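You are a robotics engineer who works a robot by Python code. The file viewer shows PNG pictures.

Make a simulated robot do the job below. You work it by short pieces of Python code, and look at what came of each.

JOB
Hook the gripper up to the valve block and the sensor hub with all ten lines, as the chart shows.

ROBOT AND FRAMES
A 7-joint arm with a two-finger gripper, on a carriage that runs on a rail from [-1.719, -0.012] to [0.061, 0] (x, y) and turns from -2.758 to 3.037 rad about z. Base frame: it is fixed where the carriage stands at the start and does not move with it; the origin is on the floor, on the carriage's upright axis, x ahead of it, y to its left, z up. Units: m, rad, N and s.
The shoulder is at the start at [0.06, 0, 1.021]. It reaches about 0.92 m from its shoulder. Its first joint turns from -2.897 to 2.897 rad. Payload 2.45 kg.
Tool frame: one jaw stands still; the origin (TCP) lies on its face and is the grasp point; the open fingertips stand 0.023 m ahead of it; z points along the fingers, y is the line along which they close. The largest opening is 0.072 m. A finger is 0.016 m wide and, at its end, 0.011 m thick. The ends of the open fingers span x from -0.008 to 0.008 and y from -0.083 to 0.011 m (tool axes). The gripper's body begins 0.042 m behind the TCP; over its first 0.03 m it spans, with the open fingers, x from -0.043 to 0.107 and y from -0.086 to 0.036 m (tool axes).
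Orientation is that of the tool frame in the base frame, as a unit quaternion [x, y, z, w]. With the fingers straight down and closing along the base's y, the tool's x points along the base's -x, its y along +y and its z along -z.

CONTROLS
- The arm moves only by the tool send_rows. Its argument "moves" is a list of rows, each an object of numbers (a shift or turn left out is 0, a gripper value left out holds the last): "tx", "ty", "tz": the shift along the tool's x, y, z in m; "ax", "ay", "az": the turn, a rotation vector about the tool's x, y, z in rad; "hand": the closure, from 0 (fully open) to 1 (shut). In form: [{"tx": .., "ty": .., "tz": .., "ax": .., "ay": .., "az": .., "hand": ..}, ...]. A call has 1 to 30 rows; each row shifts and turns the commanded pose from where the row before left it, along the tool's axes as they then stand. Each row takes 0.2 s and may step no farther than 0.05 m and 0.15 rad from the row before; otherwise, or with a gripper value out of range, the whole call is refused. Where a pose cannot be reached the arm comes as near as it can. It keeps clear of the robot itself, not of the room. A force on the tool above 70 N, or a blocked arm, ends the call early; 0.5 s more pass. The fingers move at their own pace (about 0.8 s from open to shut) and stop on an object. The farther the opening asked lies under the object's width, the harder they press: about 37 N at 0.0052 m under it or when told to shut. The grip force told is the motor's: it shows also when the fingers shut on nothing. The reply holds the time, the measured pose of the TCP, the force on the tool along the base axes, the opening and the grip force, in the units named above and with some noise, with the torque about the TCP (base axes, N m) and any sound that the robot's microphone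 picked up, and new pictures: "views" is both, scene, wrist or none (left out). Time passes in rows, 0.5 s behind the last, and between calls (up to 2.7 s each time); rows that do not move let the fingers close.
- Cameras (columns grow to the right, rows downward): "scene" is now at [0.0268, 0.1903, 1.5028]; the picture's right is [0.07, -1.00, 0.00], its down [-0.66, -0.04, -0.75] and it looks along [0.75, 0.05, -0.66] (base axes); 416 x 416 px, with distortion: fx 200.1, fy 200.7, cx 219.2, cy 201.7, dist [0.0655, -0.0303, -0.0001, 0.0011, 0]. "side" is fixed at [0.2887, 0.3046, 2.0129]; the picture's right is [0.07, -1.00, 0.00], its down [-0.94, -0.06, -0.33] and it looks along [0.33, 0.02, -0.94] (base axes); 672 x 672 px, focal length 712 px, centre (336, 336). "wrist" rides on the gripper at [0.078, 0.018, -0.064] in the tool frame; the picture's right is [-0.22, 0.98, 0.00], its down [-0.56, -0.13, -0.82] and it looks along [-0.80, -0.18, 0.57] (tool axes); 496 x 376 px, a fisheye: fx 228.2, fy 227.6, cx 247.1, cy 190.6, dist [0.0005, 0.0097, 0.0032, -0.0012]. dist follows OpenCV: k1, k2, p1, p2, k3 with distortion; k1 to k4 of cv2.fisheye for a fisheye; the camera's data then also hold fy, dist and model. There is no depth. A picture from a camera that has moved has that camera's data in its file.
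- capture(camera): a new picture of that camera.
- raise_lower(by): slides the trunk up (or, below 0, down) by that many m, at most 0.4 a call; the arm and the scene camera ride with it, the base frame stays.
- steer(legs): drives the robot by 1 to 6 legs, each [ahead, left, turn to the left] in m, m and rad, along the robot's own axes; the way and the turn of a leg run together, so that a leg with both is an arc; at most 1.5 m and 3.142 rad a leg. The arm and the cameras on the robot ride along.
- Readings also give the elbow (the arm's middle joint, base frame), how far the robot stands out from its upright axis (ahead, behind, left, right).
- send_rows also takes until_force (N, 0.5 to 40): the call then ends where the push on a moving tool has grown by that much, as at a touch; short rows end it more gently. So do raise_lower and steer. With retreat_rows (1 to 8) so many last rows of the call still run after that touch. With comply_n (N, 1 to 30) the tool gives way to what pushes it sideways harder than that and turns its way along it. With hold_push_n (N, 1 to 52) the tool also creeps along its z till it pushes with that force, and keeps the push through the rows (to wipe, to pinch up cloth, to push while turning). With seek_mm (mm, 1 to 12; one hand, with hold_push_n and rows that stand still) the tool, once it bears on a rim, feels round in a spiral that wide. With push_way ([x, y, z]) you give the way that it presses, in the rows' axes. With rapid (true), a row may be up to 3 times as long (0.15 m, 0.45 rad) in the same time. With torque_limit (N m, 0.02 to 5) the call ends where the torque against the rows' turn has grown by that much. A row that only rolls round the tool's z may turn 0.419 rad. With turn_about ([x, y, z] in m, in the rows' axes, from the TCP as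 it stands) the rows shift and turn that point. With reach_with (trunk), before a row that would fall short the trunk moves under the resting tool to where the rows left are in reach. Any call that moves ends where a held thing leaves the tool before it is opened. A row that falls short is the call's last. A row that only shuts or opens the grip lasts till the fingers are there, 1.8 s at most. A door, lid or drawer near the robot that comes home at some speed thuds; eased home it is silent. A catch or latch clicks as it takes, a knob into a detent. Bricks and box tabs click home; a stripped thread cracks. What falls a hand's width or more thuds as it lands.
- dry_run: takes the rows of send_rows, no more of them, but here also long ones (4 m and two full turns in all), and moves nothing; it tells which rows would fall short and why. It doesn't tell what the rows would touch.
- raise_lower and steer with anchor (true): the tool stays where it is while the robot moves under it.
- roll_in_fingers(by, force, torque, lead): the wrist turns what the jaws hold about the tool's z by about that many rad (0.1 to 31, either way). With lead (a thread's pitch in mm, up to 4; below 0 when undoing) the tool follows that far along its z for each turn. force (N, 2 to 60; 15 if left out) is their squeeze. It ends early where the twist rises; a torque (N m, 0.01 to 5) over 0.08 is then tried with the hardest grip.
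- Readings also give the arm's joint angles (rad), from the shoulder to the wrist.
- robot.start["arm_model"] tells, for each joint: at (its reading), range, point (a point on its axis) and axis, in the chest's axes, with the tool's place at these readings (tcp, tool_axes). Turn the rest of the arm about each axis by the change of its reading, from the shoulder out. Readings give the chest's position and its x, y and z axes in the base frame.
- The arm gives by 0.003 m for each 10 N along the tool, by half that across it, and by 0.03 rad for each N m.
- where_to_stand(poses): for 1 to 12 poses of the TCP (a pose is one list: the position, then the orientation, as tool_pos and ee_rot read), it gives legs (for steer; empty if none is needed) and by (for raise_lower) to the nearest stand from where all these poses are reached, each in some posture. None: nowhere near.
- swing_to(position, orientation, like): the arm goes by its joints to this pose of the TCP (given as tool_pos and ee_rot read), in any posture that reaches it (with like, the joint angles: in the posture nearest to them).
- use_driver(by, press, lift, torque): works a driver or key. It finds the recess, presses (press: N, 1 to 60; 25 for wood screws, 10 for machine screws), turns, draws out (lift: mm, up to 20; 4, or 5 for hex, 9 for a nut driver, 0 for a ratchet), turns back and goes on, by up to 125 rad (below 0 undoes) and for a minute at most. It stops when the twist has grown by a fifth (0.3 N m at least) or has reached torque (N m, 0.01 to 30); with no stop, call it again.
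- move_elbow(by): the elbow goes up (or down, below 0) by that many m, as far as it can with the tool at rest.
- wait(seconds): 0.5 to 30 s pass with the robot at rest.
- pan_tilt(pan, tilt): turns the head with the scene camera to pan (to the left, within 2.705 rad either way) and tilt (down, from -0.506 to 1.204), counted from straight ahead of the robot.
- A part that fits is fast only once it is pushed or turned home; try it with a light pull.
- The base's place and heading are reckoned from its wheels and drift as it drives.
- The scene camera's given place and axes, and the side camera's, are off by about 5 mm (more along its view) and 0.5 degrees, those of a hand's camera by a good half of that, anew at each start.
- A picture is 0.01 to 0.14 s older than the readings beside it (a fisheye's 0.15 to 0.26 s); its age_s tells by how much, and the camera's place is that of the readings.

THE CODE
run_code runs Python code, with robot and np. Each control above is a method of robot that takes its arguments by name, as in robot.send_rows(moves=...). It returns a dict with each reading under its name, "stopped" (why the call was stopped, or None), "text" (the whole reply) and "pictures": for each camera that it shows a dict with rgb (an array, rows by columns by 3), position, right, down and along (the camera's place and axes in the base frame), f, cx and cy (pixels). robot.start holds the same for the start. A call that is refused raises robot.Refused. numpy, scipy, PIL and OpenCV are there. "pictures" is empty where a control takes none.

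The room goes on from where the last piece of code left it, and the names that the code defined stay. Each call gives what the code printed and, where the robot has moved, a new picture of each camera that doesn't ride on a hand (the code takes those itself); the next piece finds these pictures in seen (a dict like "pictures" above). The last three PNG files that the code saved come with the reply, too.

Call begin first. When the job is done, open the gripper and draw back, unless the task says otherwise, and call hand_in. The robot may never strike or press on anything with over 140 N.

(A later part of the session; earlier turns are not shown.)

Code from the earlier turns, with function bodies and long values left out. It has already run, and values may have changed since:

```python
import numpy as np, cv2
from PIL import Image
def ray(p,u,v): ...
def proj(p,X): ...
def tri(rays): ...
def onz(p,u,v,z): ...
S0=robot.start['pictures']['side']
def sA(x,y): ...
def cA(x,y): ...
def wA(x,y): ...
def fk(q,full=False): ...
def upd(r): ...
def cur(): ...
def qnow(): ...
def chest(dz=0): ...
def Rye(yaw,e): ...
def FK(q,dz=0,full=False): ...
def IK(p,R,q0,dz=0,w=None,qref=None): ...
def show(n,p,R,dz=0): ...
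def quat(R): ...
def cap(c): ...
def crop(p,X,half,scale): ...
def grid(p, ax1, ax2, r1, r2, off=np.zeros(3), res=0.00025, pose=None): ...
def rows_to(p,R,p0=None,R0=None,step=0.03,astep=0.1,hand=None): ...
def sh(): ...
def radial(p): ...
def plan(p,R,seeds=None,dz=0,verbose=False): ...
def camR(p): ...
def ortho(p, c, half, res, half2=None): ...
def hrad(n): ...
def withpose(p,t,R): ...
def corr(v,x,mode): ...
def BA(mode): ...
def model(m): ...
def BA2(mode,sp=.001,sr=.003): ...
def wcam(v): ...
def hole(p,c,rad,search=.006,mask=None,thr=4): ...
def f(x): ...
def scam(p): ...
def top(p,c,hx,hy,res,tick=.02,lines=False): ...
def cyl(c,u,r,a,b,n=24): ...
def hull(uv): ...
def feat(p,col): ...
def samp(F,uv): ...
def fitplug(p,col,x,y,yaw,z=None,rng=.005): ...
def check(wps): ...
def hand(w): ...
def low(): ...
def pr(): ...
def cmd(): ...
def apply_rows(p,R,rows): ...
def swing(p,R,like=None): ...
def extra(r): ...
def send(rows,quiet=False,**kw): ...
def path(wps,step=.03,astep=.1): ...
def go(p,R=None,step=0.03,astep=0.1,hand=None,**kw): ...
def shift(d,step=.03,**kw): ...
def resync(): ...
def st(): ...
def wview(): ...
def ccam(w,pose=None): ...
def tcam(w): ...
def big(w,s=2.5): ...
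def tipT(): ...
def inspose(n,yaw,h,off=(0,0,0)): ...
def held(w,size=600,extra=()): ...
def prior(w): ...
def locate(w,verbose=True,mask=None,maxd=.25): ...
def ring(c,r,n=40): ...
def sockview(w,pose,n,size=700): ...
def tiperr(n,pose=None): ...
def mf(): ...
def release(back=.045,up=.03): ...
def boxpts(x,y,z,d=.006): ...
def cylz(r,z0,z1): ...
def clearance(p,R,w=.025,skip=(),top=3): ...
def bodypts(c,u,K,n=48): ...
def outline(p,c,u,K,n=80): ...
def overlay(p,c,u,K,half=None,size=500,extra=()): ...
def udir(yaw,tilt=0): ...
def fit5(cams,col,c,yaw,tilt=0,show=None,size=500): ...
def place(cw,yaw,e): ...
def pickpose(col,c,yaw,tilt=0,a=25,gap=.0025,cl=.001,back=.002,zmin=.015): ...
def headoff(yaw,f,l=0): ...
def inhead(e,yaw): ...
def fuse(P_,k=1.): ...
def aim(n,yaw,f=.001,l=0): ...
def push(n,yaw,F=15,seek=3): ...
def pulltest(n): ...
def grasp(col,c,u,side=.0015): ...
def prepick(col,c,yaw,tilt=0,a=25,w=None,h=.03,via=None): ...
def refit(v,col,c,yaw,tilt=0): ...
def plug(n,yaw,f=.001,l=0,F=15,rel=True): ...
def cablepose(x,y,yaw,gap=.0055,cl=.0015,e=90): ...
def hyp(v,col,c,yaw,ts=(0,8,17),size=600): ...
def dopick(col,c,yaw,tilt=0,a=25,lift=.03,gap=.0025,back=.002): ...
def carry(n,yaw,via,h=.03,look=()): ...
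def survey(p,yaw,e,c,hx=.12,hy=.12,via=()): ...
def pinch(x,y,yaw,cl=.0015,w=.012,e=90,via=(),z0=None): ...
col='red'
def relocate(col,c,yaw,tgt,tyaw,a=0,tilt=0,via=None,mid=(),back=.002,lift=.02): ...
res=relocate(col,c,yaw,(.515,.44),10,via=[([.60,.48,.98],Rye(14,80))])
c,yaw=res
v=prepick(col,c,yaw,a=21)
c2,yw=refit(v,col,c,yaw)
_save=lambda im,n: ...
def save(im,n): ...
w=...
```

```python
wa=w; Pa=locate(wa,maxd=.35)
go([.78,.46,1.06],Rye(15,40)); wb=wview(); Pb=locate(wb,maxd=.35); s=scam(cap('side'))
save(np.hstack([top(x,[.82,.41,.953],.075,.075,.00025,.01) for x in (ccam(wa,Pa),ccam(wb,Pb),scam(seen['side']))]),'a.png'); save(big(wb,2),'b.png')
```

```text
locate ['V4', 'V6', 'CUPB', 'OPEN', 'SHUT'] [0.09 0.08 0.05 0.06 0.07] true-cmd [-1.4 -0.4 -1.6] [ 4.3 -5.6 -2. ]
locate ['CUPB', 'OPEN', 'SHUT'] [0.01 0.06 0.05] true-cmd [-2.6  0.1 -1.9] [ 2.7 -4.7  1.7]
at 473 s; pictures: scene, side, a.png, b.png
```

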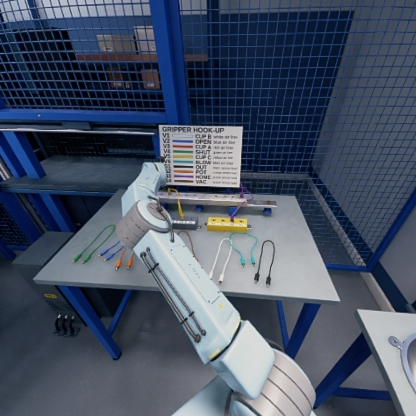

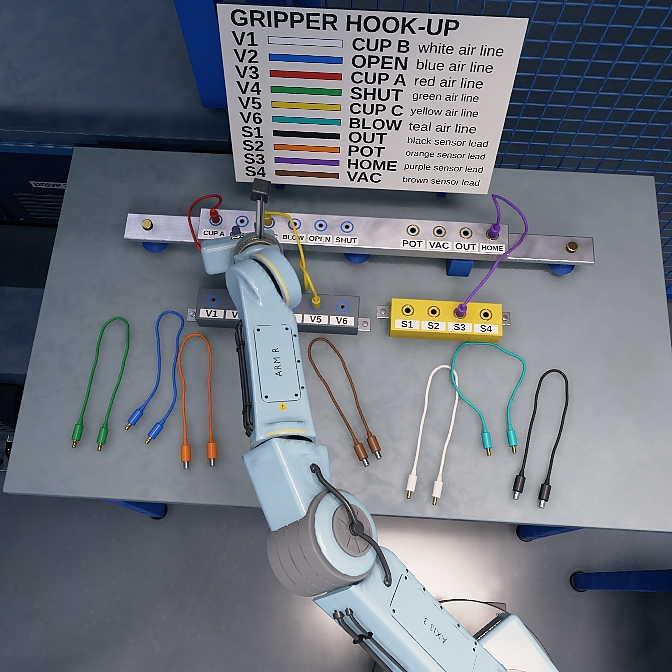

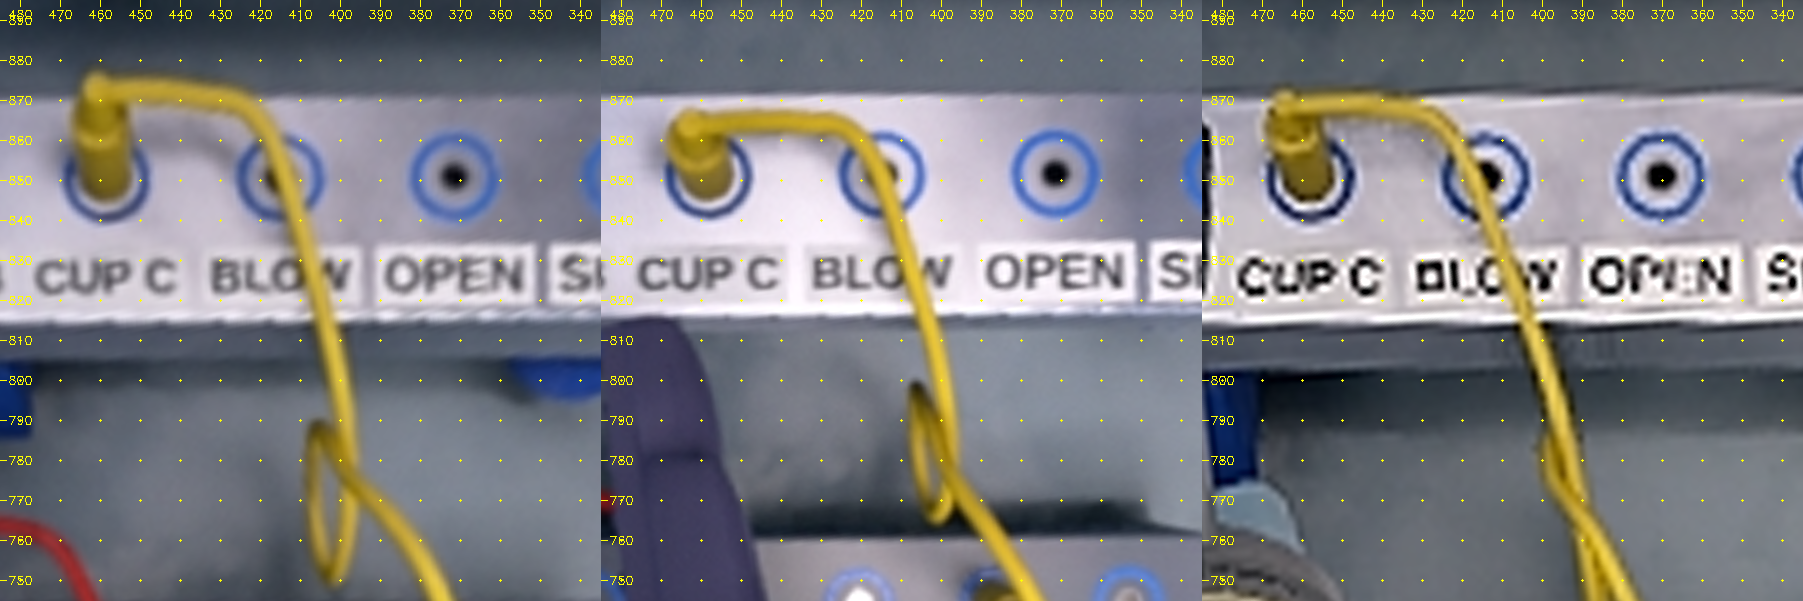

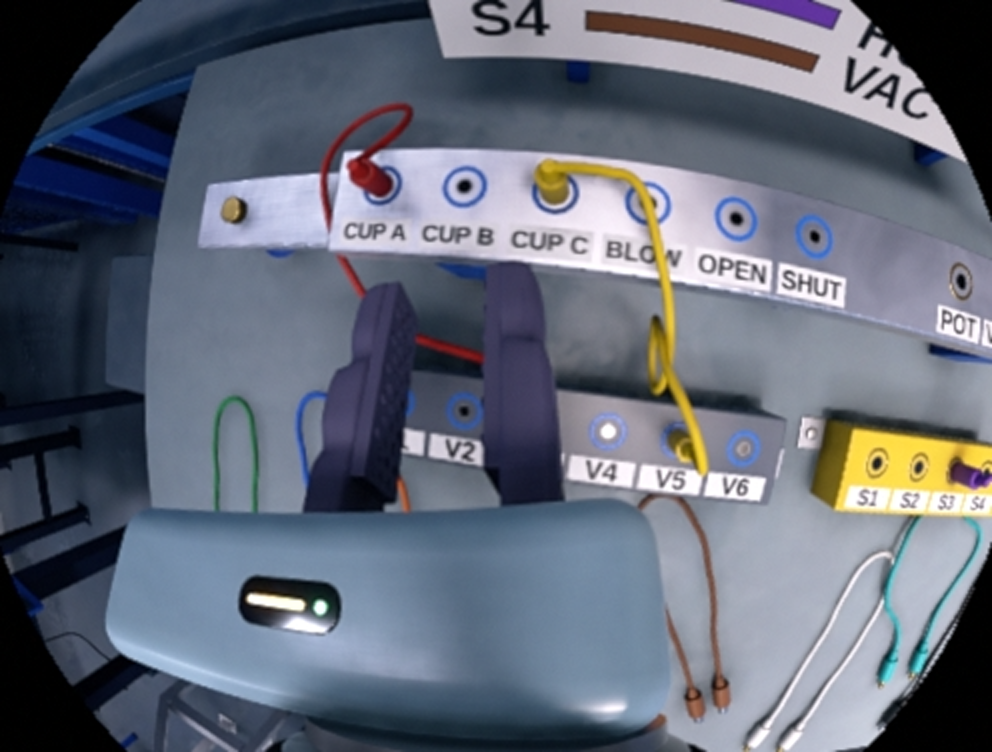

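```python
fuse(Pb)
def corner(x,y,z,yaw=8,e=42):
    R=Rye(yaw,e); return np.array([x,y,z])-R@np.array([-.008,0,.023]),R
A=[corner(.883,.427,1.01),corner(.883,.427,.9535),corner(.85,.428,.9525),corner(.82,.433,.9525),corner(.795,.44,.952)]
for a_ in A: print(clearance(*a_,w=0.))
send([{'hand':.99}])
if check(A):
    go(*A[0]); w0=wview(); fuse(locate(w0,maxd=.35)); go(*A[1],step=.005,until_force=5); w1=wview(); r=send(path(A[2:4],.005),until_force=6); w2=wview()
    if not r['stopped']: r=go(*A[4],step=.005,until_force=6)
    w3=wview(); st(); save(np.hstack([big(x,1.3) for x in (w1,w2,w3)]),'a.png')
```

```text
[(33.8, 'mov', 'CUPC'), (41.2, 'fix', 'CUPC'), (59.2, 'housing', 'CUPC')]
[(7.0, 'mov', 'bar'), (8.0, 'fix', 'bar'), (15.5, 'mov', 'CUPC')]
[(2.5, 'fix', 'bar'), (2.5, 'mov', 'bar'), (10.0, 'mov', 'CUPC')]
[(2.5, 'fix', 'bar'), (2.5, 'mov', 'bar'), (18.2, 'mov', 'CUPC')]
[(15.8, 'fix', 'bar'), (17.0, 'mov', 'bar'), (34.2, 'fix', 'plate')]
would fall short: row 3 (row 3: the arm is stretched; short by 0.017 m and 0.017 rad; another posture of the arm reaches the last pose; with reach_with the robot looks for a place from which the rows are in reach)
at 474 s; pictures: scene, side
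```

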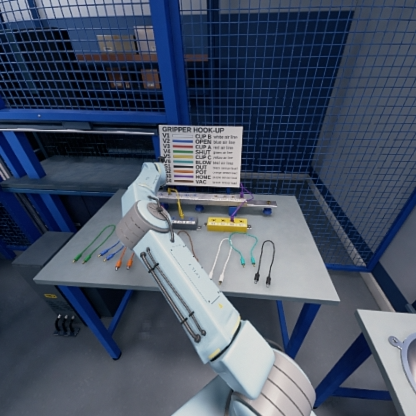

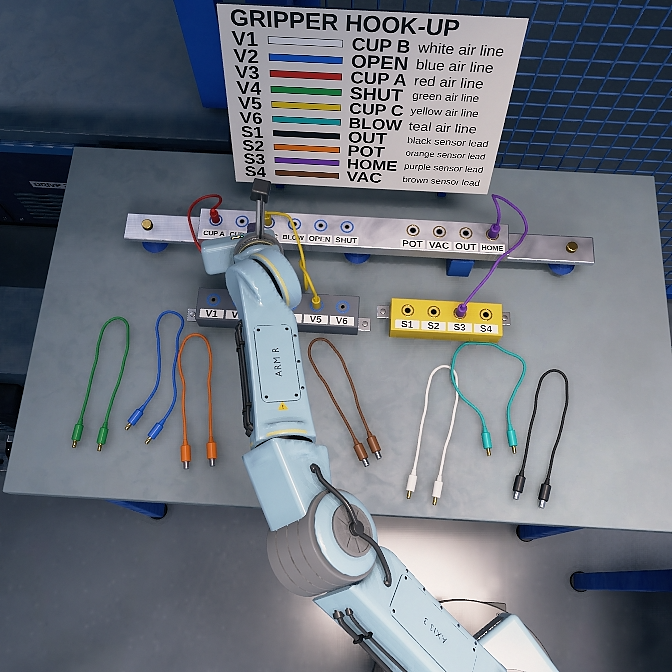

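```python
def corner(x,y,z,yaw=17,e=35):
    R=Rye(yaw,e); return np.array([x,y,z])-R@np.array([-.008,0,.023]),R
A=[corner(.88,.43,1.005),corner(.88,.43,.9535),corner(.85,.429,.9525),corner(.82,.433,.9525),corner(.795,.44,.952)]
for a_ in A: print(clearance(*a_,w=0.))
if check(A):
    go(*A[0]); w0=wview(); fuse(locate(w0,maxd=.35)); go(*A[1],step=.005,until_force=5); w1=wview(); r=send(path(A[2:4],.005),until_force=6); w2=wview()
    if not r['stopped']: r=go(*A[4],step=.005,until_force=6)
    w3=wview(); st(); save(np.hstack([big(x,1.3) for x in (w1,w2,w3)]),'a.png')
```

```text
[(26.3, 'mov', 'CUPC'), (35.1, 'fix', 'CUPC'), (55.0, 'mov', 'bar')]
[(3.8, 'mov', 'bar'), (6.1, 'fix', 'bar'), (15.4, 'mov', 'CUPC')]
[(2.5, 'fix', 'bar'), (2.5, 'mov', 'bar'), (7.7, 'mov', 'CUPC')]
[(2.5, 'fix', 'bar'), (2.5, 'mov', 'bar'), (21.2, 'mov', 'CUPC')]
[(15.6, 'fix', 'bar'), (18.6, 'mov', 'bar'), (33.0, 'fix', 'plate')]
every row is in reach
locate ['S1', 'OPEN', 'SHUT', 'POT'] [0.04 0.19 0.28 0.02] true-cmd [ 0.3 -0.3  1.5] [ 2.5 -2.1 -1.1]
cmd [0.7814 0.4358 0.9717] err [ 0.2  0.5 -1.7] q [-0.19  1.03 -0.6   1.22 -2.05 -0.13 -0.48] F [0.1, 0.2, 0.5] open 0.0001 29.4 elb [0.35 0.3  1.2 ] ch 1.0205
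at 484 s; pictures: scene, side, a.png
```

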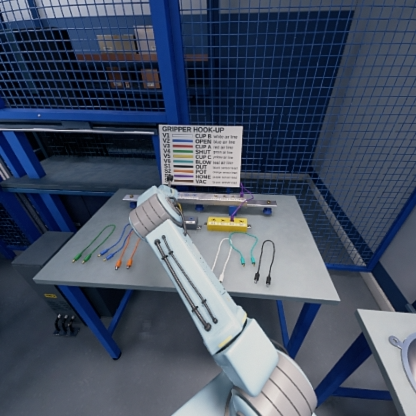

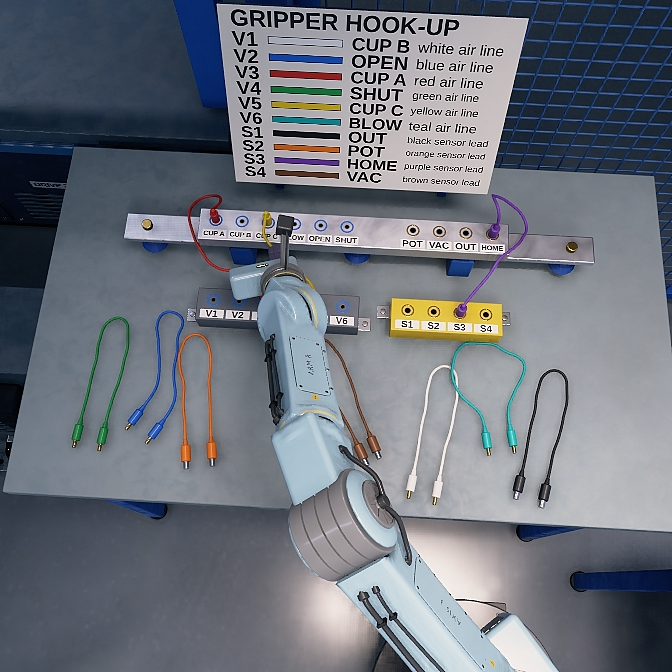

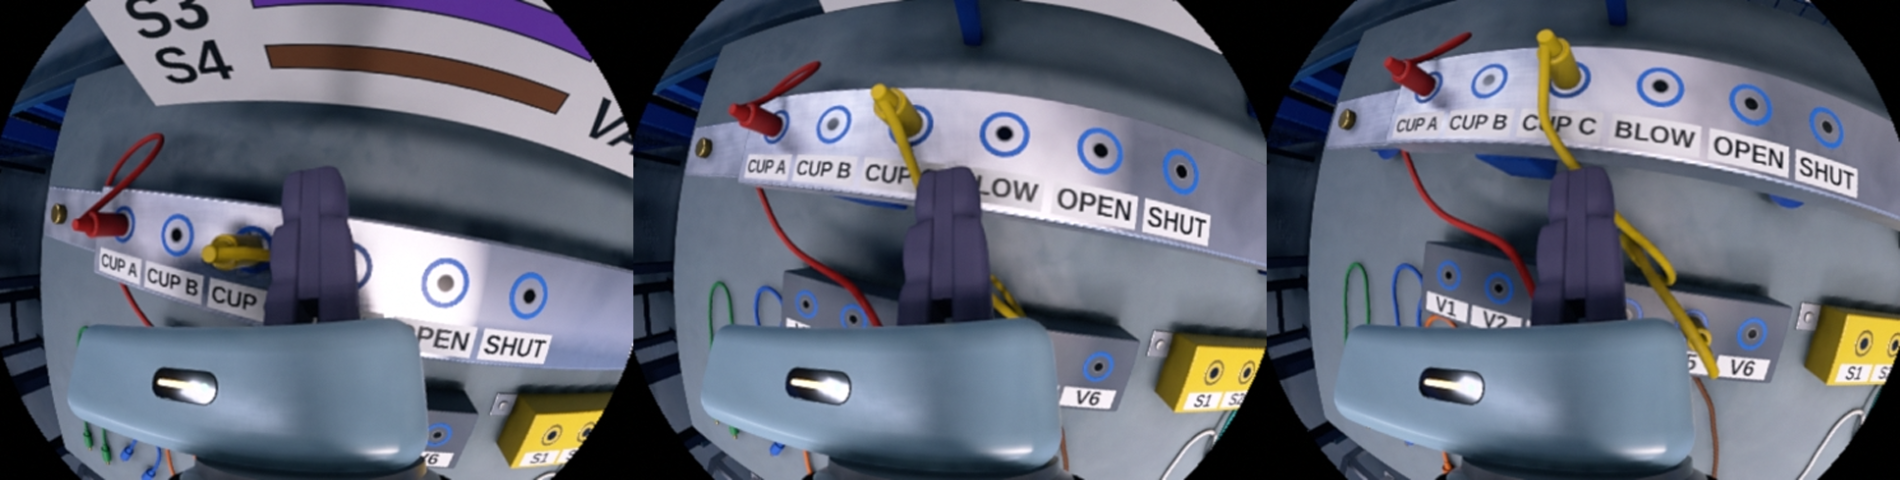

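```python
shift([0,0,.06],step=.01); go([.70,.38,1.10],Rye(12,40),hand=hand(.022)); w=wview(); save(big(w,2),'c.png')
col='teal'; c,yaw,_=fitplug(scam(S0),col,.535,.035,6); print(c,yaw)
v=prepick(col,c,yaw,via=[([.58,.15,1.05],Rye(8,70))]); c2,yw=refit(v,col,c,yaw)
dopick(col,(c+c2)/2,(yaw+yw)/2);
```

```text
[0.5333 0.0354 0.857 ] 8.603725647247167
clear [(31.0, 'cam', 'hub'), (37.3, 'cam', 'table'), (55.0, 'housing', 'table')]
every row is in reach
cmd [0.5451 0.0276 0.9052] err [ 0.1  1.2 -0.1] q [ 0.14  0.89 -0.84  1.79 -2.23 -1.41 -0.27] F [-1.0, 0.6, -0.7] open 0.0222 0.1 elb [0.4  0.19 1.26] ch 1.0225
refit [-1.5 -0.6  0. ] 8.0 0.34
cmd [0.5443 0.0272 0.8752] err [-1.4  0.6  0.4] q [ 0.15  0.94 -0.82  1.81 -2.21 -1.34 -0.31] F [-0.4, 0.3, 0.2] open 0.0222 0.0 elb [0.41 0.19 1.24] ch 1.0225
open 0.0122 36.3 [-0.1, 1.1, -0.1]
held [-0.0018 -0.007   0.021 ] 25.0
at 500 s; pictures: scene, side, c.png, a.png
```

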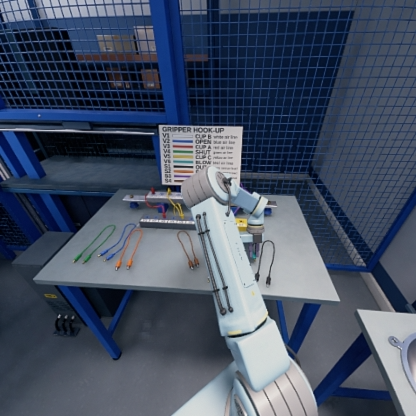

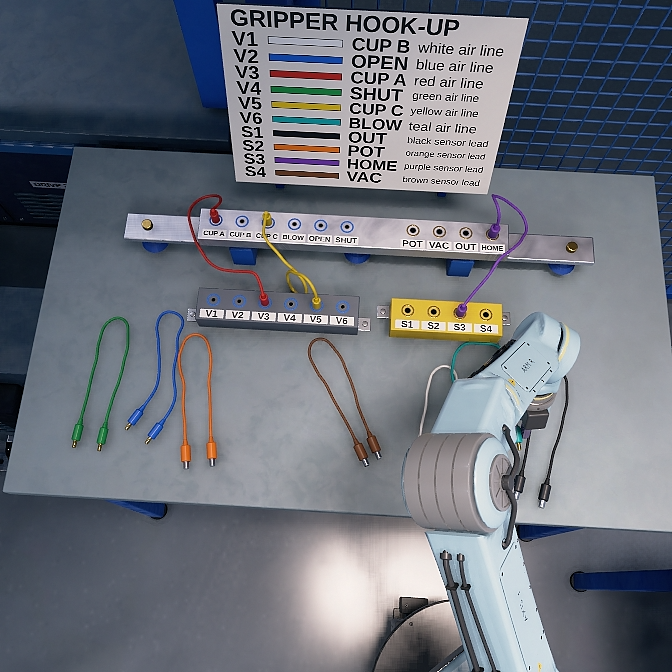

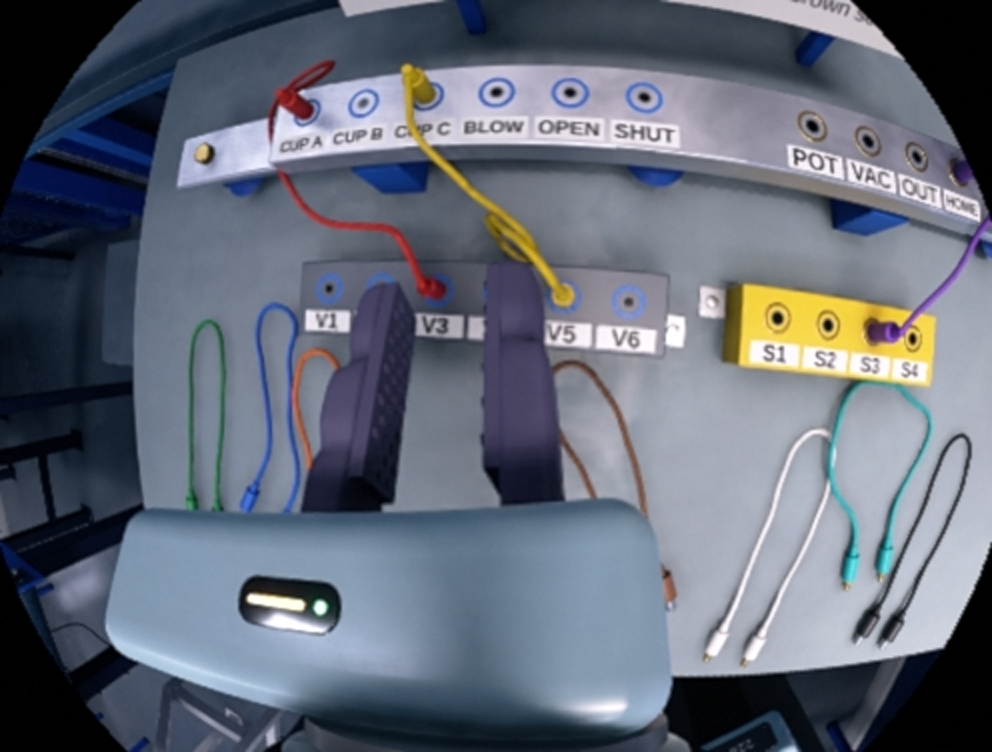

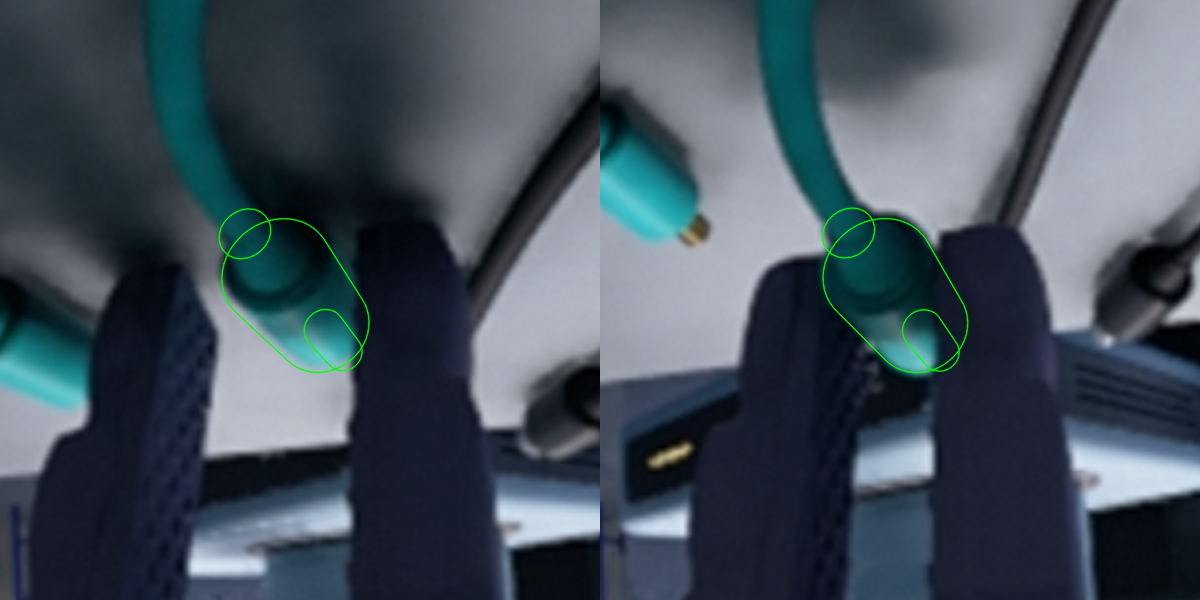

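```python
wps=[([.54,.06,1.08],Rye(8,90)),([.52,.07,1.32],Rye(8,60))]
wps2=[([.48,.42,1.32],Rye(0,55))]
if check(wps+wps2):
    send(path(wps,.02,.08)); w1=wview(); s1=cap('scene'); st()
    send(path(wps2,.015,.08)); robot.wait(seconds=2); w2=wview(); s2=cap('scene'); st()
    save(np.hstack([big(w1,1.8),big(w2,1.8)]),'a.png')
```

```text
every row is in reach
cmd [0.52 0.07 1.32] err [-0.7 -0.5  1. ] q [-0.14 -0.12 -0.67  1.63 -2.87 -1.27  0.38] F [0.6, 0.1, 0.0] open 0.0126 37.3 elb [0.11 0.01 1.43] ch 1.0226
cmd [0.48 0.42 1.32] err [-0.2  1.3  1.3] q [ 2.1  -0.62  1.61  1.2  -2.29 -1.52  0.85] F [-0.3, 0.1, 0.5] open 0.0126 36.9 elb [0.11 0.28 1.35] ch 1.0227
at 514 s; pictures: scene, side, a.png
```

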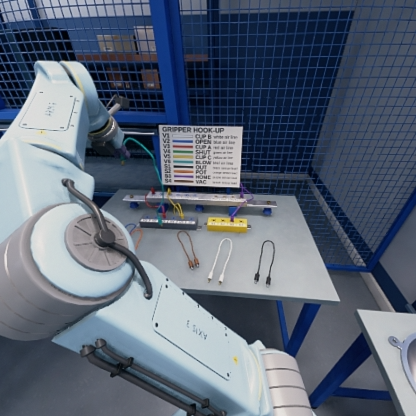

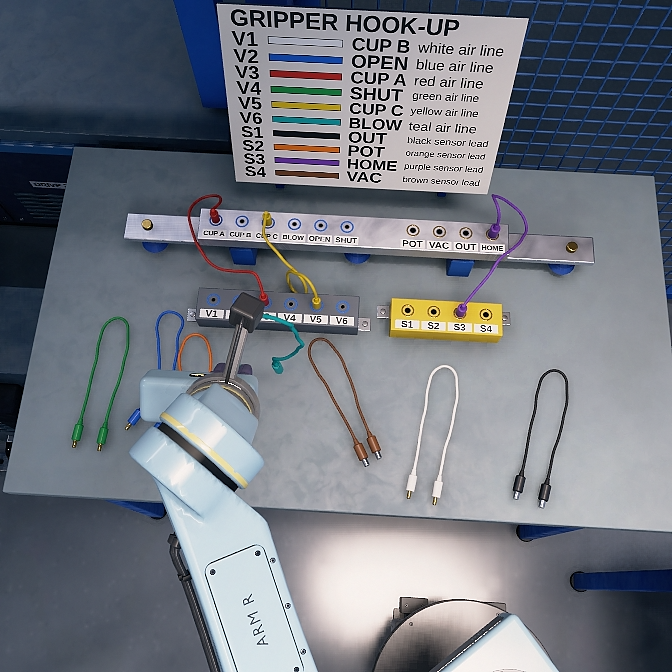

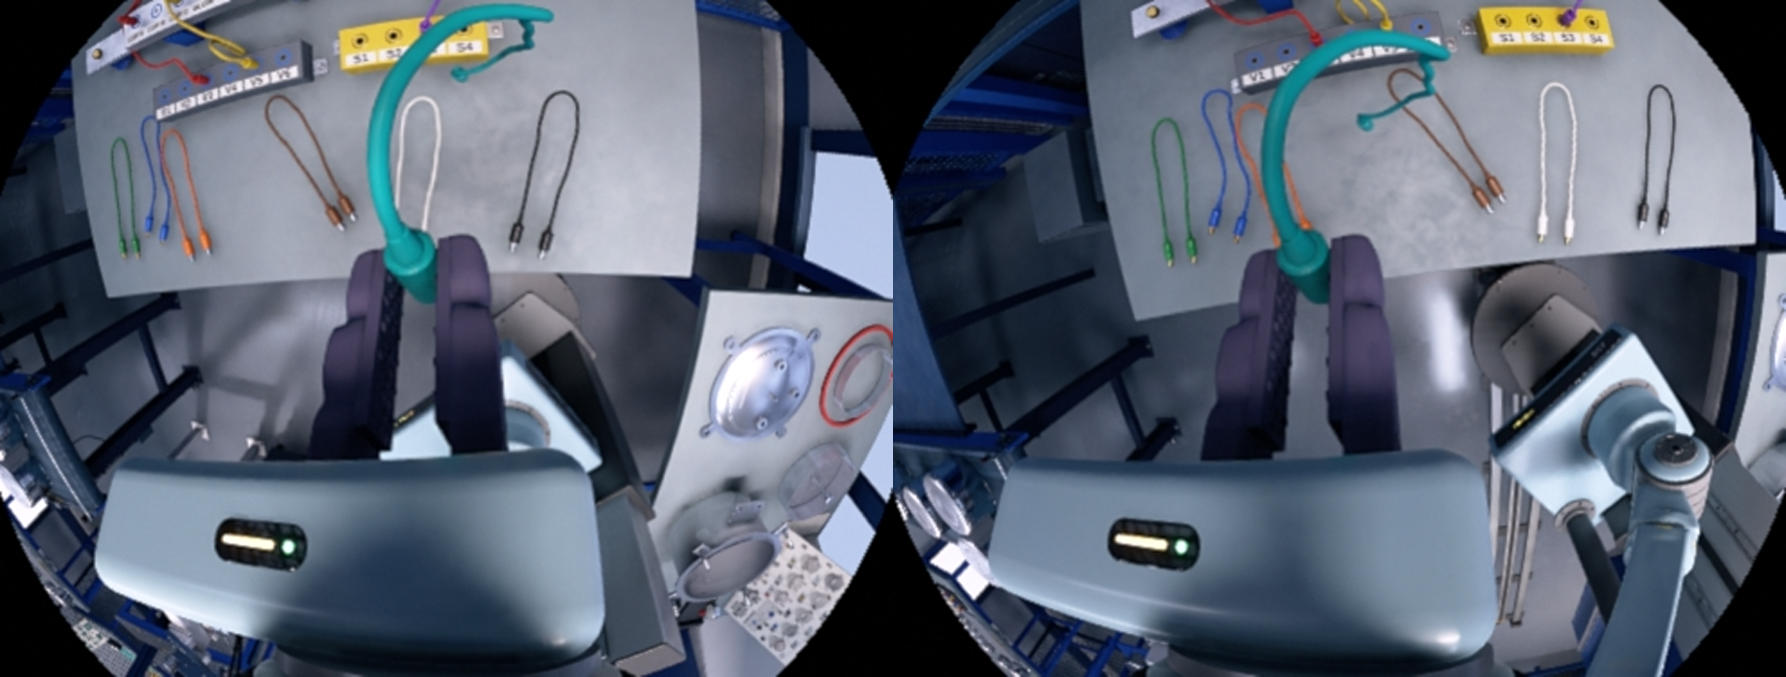

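```python
print(tri([ray(scam(seen['side']),277,367),ray(ccam(w2),263,68)]))
def swingdev(q0,q1):
    ps=np.array([FK(q0+(q1-q0)*t)[0] for t in np.linspace(0,1,21)]); return ps.min(0),ps.max(0)
q0=qnow(); p,R=cmd()
# null-space step to the smallest shoulder tilt, then across
qa,ep,er=IK(p,R,q0,w=np.array([0,20,0,0,0,0,0])*1e-3,qref=np.zeros(7)); print(qa,ep,er,swingdev(q0,qa))
qb,ep,er=IK(p,R,[-.5,.4,-.5,1.2,-2.4,-1.4,.6]); print(qb,ep,er,swingdev(q0,qb),swingdev(qa,qb))
p2=np.array([.50,.16,1.33]); R2=Rye(5,50)
qc,ep,er=IK(p2,R2,[.3,-.1,-.2,1.6,-2.7,-1.,.2]); print(qc,ep,er,swingdev(q0,qc))
```

```text
(array([0.5849, 0.4129, 1.0089]), [np.float64(0.0009994060192175845), np.float64(0.000999406019217577)])
[ 2.3242 -0.3606  2.2934  1.2024 -2.8623 -1.4647  1.1913] 1.0464743966386155e-05 8.229207873727923e-05 (array([0.4798, 0.4166, 1.3047]), array([0.4887, 0.4208, 1.3208]))
[-0.8168  0.3608 -0.8476  1.202  -2.8623 -1.4647  1.1913] 1.1201679968627037e-06 1.0448789088801471e-05 (array([0.3768, 0.2389, 1.32  ]), array([0.5203, 0.4208, 1.5079])) (array([0.4209, 0.2892, 1.3181]), array([0.5228, 0.42  , 1.4619]))
[ 1.0598 -0.1933  0.6003  1.7185 -2.8623 -1.0433  0.4507] 2.924599252719115e-06 2.6559376809234688e-05 (array([0.4516, 0.16  , 1.3208]), array([0.5   , 0.4208, 1.3973]))
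at 514 s; pictures: none, as the robot has not moved
```

```python
wps=[([.50,.23,1.28],Rye(15,45))]
if check(wps): send(path(wps,.015,.08)); st()
q0=qnow(); p2=np.array([.50,.33,1.27]); R2=Rye(10,48)
for seed in ([0,.2,-.2,1.6,-2.5,-1.,.2],[-.3,.2,-.5,1.6,-2.5,-1.,.2],[.4,.2,.3,1.6,-2.5,-1.,.2]):
    qb,ep,er=IK(p2,R2,seed); print(qb,ep,er,swingdev(q0,qb))
```

```text
every row is in reach
cmd [0.5  0.23 1.28] err [-0.6  0.3  0.3] q [ 1.58 -0.36  1.04  1.88 -2.43 -0.79 -0.07] F [-1.2, -0.1, 0.1] open 0.0126 36.8 elb [0.05 0.16 1.41] ch 1.0222
[-1.3214  0.2995 -1.5435  1.6949 -2.8623 -0.8648  0.6017] 4.376425168812626e-06 1.9029516880983754e-05 (array([0.4902, 0.195 , 1.2261]), array([0.55  , 0.33  , 1.3186]))
[-1.3215  0.2995 -1.5435  1.6949 -2.8623 -0.8648  0.6017] 3.3994540860374633e-06 1.4795130156630353e-05 (array([0.4902, 0.195 , 1.2261]), array([0.55  , 0.33  , 1.3186]))
[-1.3214  0.2995 -1.5435  1.6949 -2.8623 -0.8648  0.6018] 5.971459068670457e-06 2.5973396752225464e-05 (array([0.4902, 0.195 , 1.2261]), array([0.55  , 0.33  , 1.3186]))
at 518 s; pictures: scene, side
```

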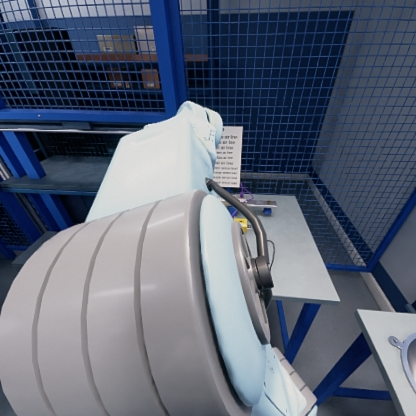

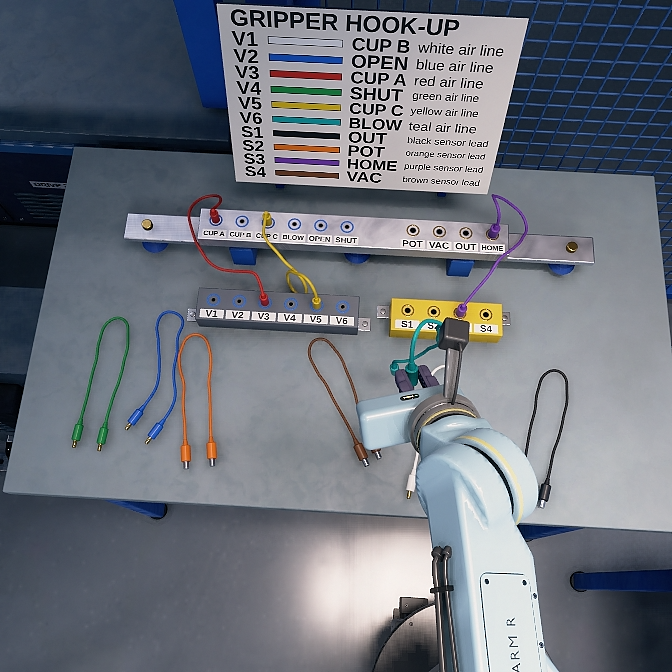

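```python
def elbowpath(q0,q1): return np.array([FK(q0+(q1-q0)*t,full=True)[2][3] for t in np.linspace(0,1,9)])
for p2,R2 in (([.50,.38,1.26],Rye(50,65)),([.50,.38,1.26],Rye(45,75)),([.52,.38,1.25],Rye(35,75))):
    qb,ep,er=IK(np.array(p2),R2,[0,.3,0,1.4,-2.4,-1.2,0]); print(qb,ep,er,swingdev(q0,qb)); print(elbowpath(q0,qb).round(2).tolist())
```

```text
[-0.0015  0.2073 -0.0033  1.4408 -2.7032 -1.2536  0.1335] 1.738534205365703e-08 1.560696771336647e-07 (array([0.4858, 0.2304, 1.26  ]), array([0.5057, 0.38  , 1.3256]))
[[0.05, 0.16, 1.41], [0.05, 0.12, 1.42], [0.06, 0.09, 1.42], [0.08, 0.07, 1.43], [0.11, 0.06, 1.43], [0.14, 0.06, 1.43], [0.16, 0.07, 1.42], [0.18, 0.09, 1.42], [0.2, 0.11, 1.41]]
[-0.0215  0.2862 -0.0034  1.2955 -2.665  -1.5462  0.3707] 3.9443670729952116e-08 3.104141207916149e-07 (array([0.4846, 0.2304, 1.26  ]), array([0.5071, 0.38  , 1.3296]))
[[0.05, 0.16, 1.41], [0.05, 0.12, 1.42], [0.07, 0.09, 1.43], [0.09, 0.07, 1.43], [0.12, 0.06, 1.43], [0.16, 0.06, 1.43], [0.18, 0.07, 1.42], [0.21, 0.1, 1.41], [0.22, 0.14, 1.4]]
[-0.0138  0.326  -0.0066  1.267  -2.7136 -1.5318  0.5354] 5.046494340994576e-08 3.9247731047716787e-07 (array([0.4888, 0.2304, 1.25  ]), array([0.5253, 0.38  , 1.3293]))
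[[0.05, 0.16, 1.41], [0.06, 0.12, 1.42], [0.07, 0.09, 1.43], [0.1, 0.06, 1.43], [0.13, 0.05, 1.43], [0.17, 0.06, 1.42], [0.2, 0.08, 1.42], [0.22, 0.11, 1.41], [0.23, 0.14, 1.39]]
at 518 s; pictures: none, as the robot has not moved
```

```python
p2,R2=np.array([.50,.38,1.26]),Rye(45,75); qb,ep,er=IK(p2,R2,[0,.3,0,1.4,-2.4,-1.2,0]); swing(p2,R2,qb); st()
wps=[([.43,.43,1.21],Rye(20,80))]
if check(wps): send(path(wps,.015,.06)); robot.wait(seconds=2); st(); w1=wview(); s1=scam(cap('side')); save(big(w1,2),'a.png')
```

```text
cmd [0.5  0.38 1.26] err [1.7 1.1 0.4] q [-0.02  0.28  0.    1.3  -2.67 -1.53  0.37] F [-0.8, -0.1, 0.0] open 0.0126 37.3 elb [0.22 0.14 1.4 ] ch 1.0225
every row is in reach
cmd [0.43 0.43 1.21] err [-0.1  0.5  0.9] q [-0.26  0.3  -0.05  1.42 -2.78 -1.52  1.01] F [-0.7, -0.8, 0.5] open 0.0126 36.6 elb [0.2  0.17 1.4 ] ch 1.0225
at 529 s; pictures: scene, side, a.png
```

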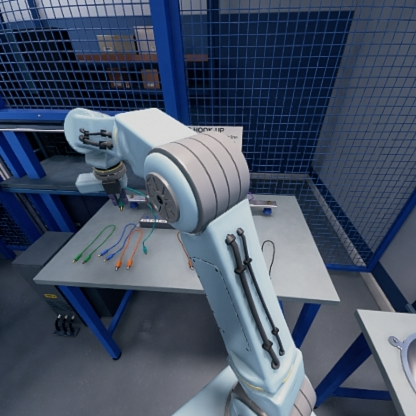

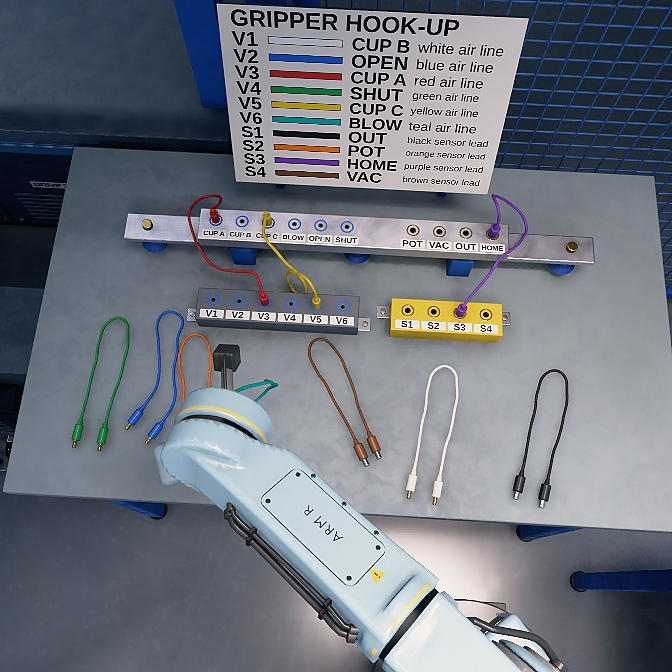

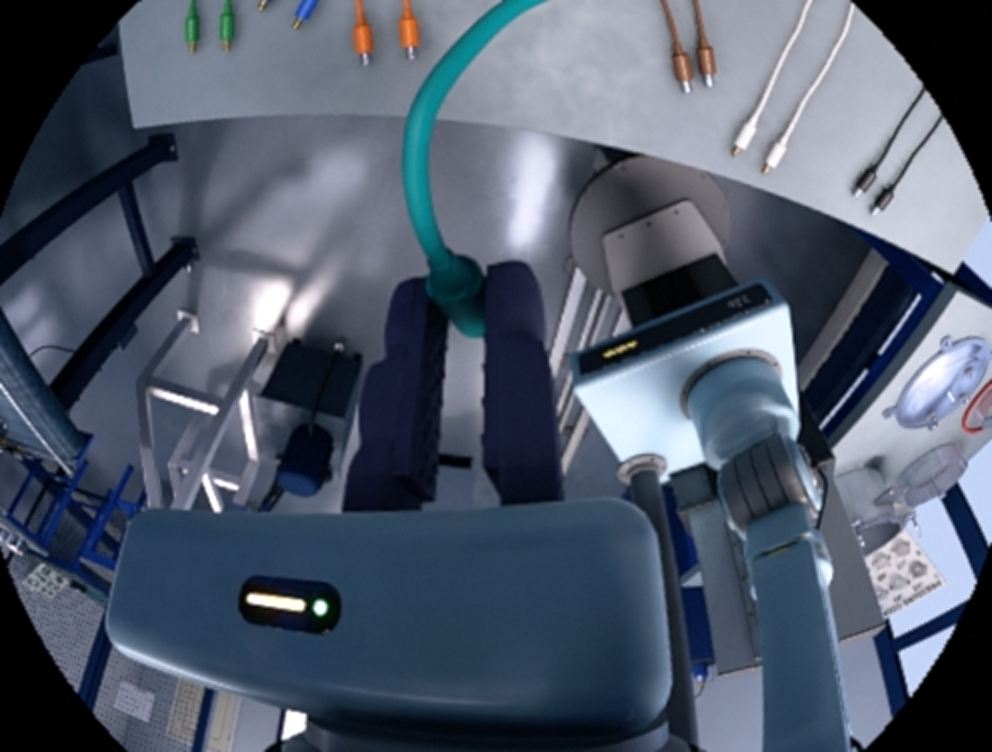

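```python
print([onz(seen['scene'],143,251,z) for z in (.85,.87,.9)])
go([.42,.42,1.21],Rye(15,75),step=.01)
w=carry('V6',0,[([.42,.41,1.17],Rye(10,70)),([.50,.38,1.10],Rye(5,58)),([.60,.35,1.03],Rye(0,42)),([.68,.325,.98],Rye(0,30))],look=(2,))
```

```text
[array([0.5532, 0.491 , 0.85  ]), array([0.5361, 0.4796, 0.87  ]), array([0.5105, 0.4625, 0.9   ])]
clear [(6.5, 'fix', 'valve'), (6.5, 'mov', 'valve'), (17.0, 'mov', 'V5')]
every row is in reach
cmd [0.7147 0.3188 0.9555] err [ 1.5 -1.   0.8] q [-0.29  0.9  -0.63  1.76 -2.65  0.46 -0.  ] F [-1.0, -0.2, -0.3] open 0.0126 36.3 elb [0.31 0.31 1.25] ch 1.0242
locate ['V1', 'V2', 'V4', 'S1', 'S2', 'CUPB', 'BLOW'] [0.12 0.08 0.07 0.07 0.02 0.03 0.26] true-cmd [ 0.4 -0.1  1.3] [ 3.  -1.6  4.8]
[ 0.4  0.1 31.3]
at 540 s; pictures: scene, side, b.png
```

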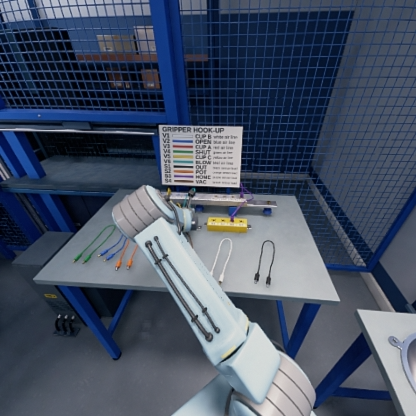

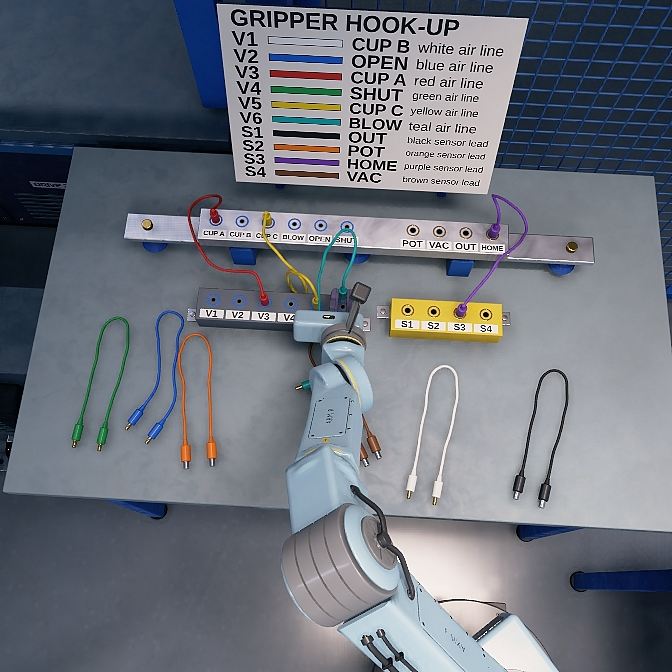

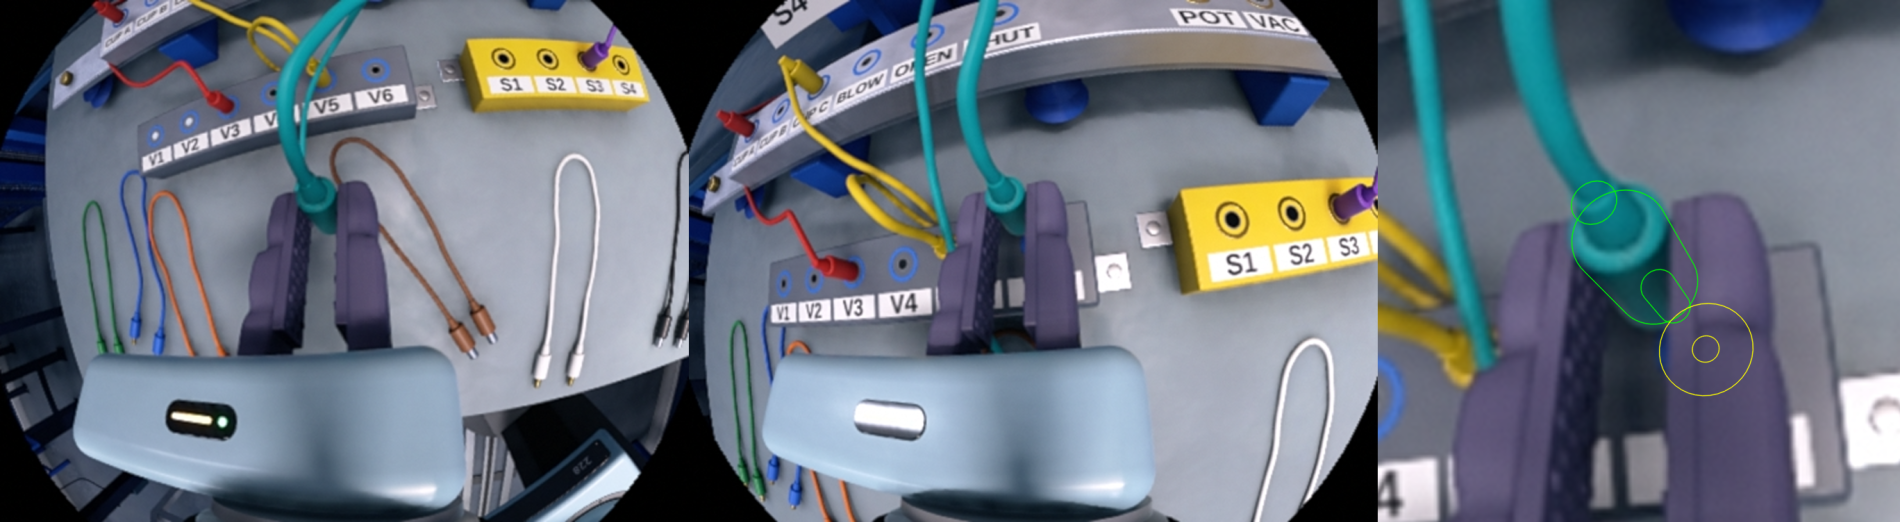

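```python
if plug('V6',0,f=.0009):
    ct,s=survey([.60,.27,1.0],10,50,[.62,.36],.1,.1,via=[([.64,.30,1.0],Rye(3,35))])
```

```text
locate ['V1', 'V2', 'V4', 'S1', 'S2', 'CUPB', 'BLOW'] [0.21 0.09 0.17 0.07 0.06 0.05 0.27] true-cmd [-0.6 -0.3  0.7] [-2.6 -1.9 -2.3]
locate ['V1', 'V2', 'V4', 'S1', 'S2', 'CUPB', 'BLOW'] [0.14 0.07 0.17 0.05 0.03 0.05 0.16] true-cmd [-0.7 -0.3 -0.6] [-2.7 -2.6 -2.8]
touch [ 2.9 -1.  -7.5] [-0.2, 0.0, 0.1] stopped in row 15: the force on the tool
  > the tool went since the first touch: [-0.0021, -0.0001, -0.0101] | heard: snap | stopped in row 10: it sank and bears again, or is held from two sides; the commanded pose is now the measured one
seated [  1.4   0.4 -16.2] [  2.    0.  -17.5] snap True
cmd [0.7143 0.3184 0.9067] err [ 0.1  0.  -0.1] q [-0.27  1.   -0.58  1.77 -2.69  0.65  0.01] F [-0.9, -0.9, 1.1] open 0.0122 36.9 elb [0.33 0.32 1.22] ch 1.0242
pull [-2.07 -0.17  1.75] -> [-0.76 -0.2  -7.2 ] after 2 mm; tip z -17.6 -17.6 HOLDS
cmd [0.6723 0.3152 0.9534] err [1.5 1.5 1. ] q [-0.35  0.86 -0.61  1.92 -2.67  0.65 -0.04] F [-0.2, 0.3, -0.1] open 0.0213 0.1 elb [0.29 0.31 1.26] ch 1.0242
every row is in reach
cmd [0.6  0.27 1.  ] err [ 0.3  0.3 -0.5] q [-0.18  0.48 -0.47  2.05 -2.48  0.02 -0.32] F [-0.1, 0.5, 0.3] open 0.0213 0.1 elb [0.26 0.2  1.37] ch 1.0233
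at 565 s; pictures: scene, side, a.png, c.png, b.png
```

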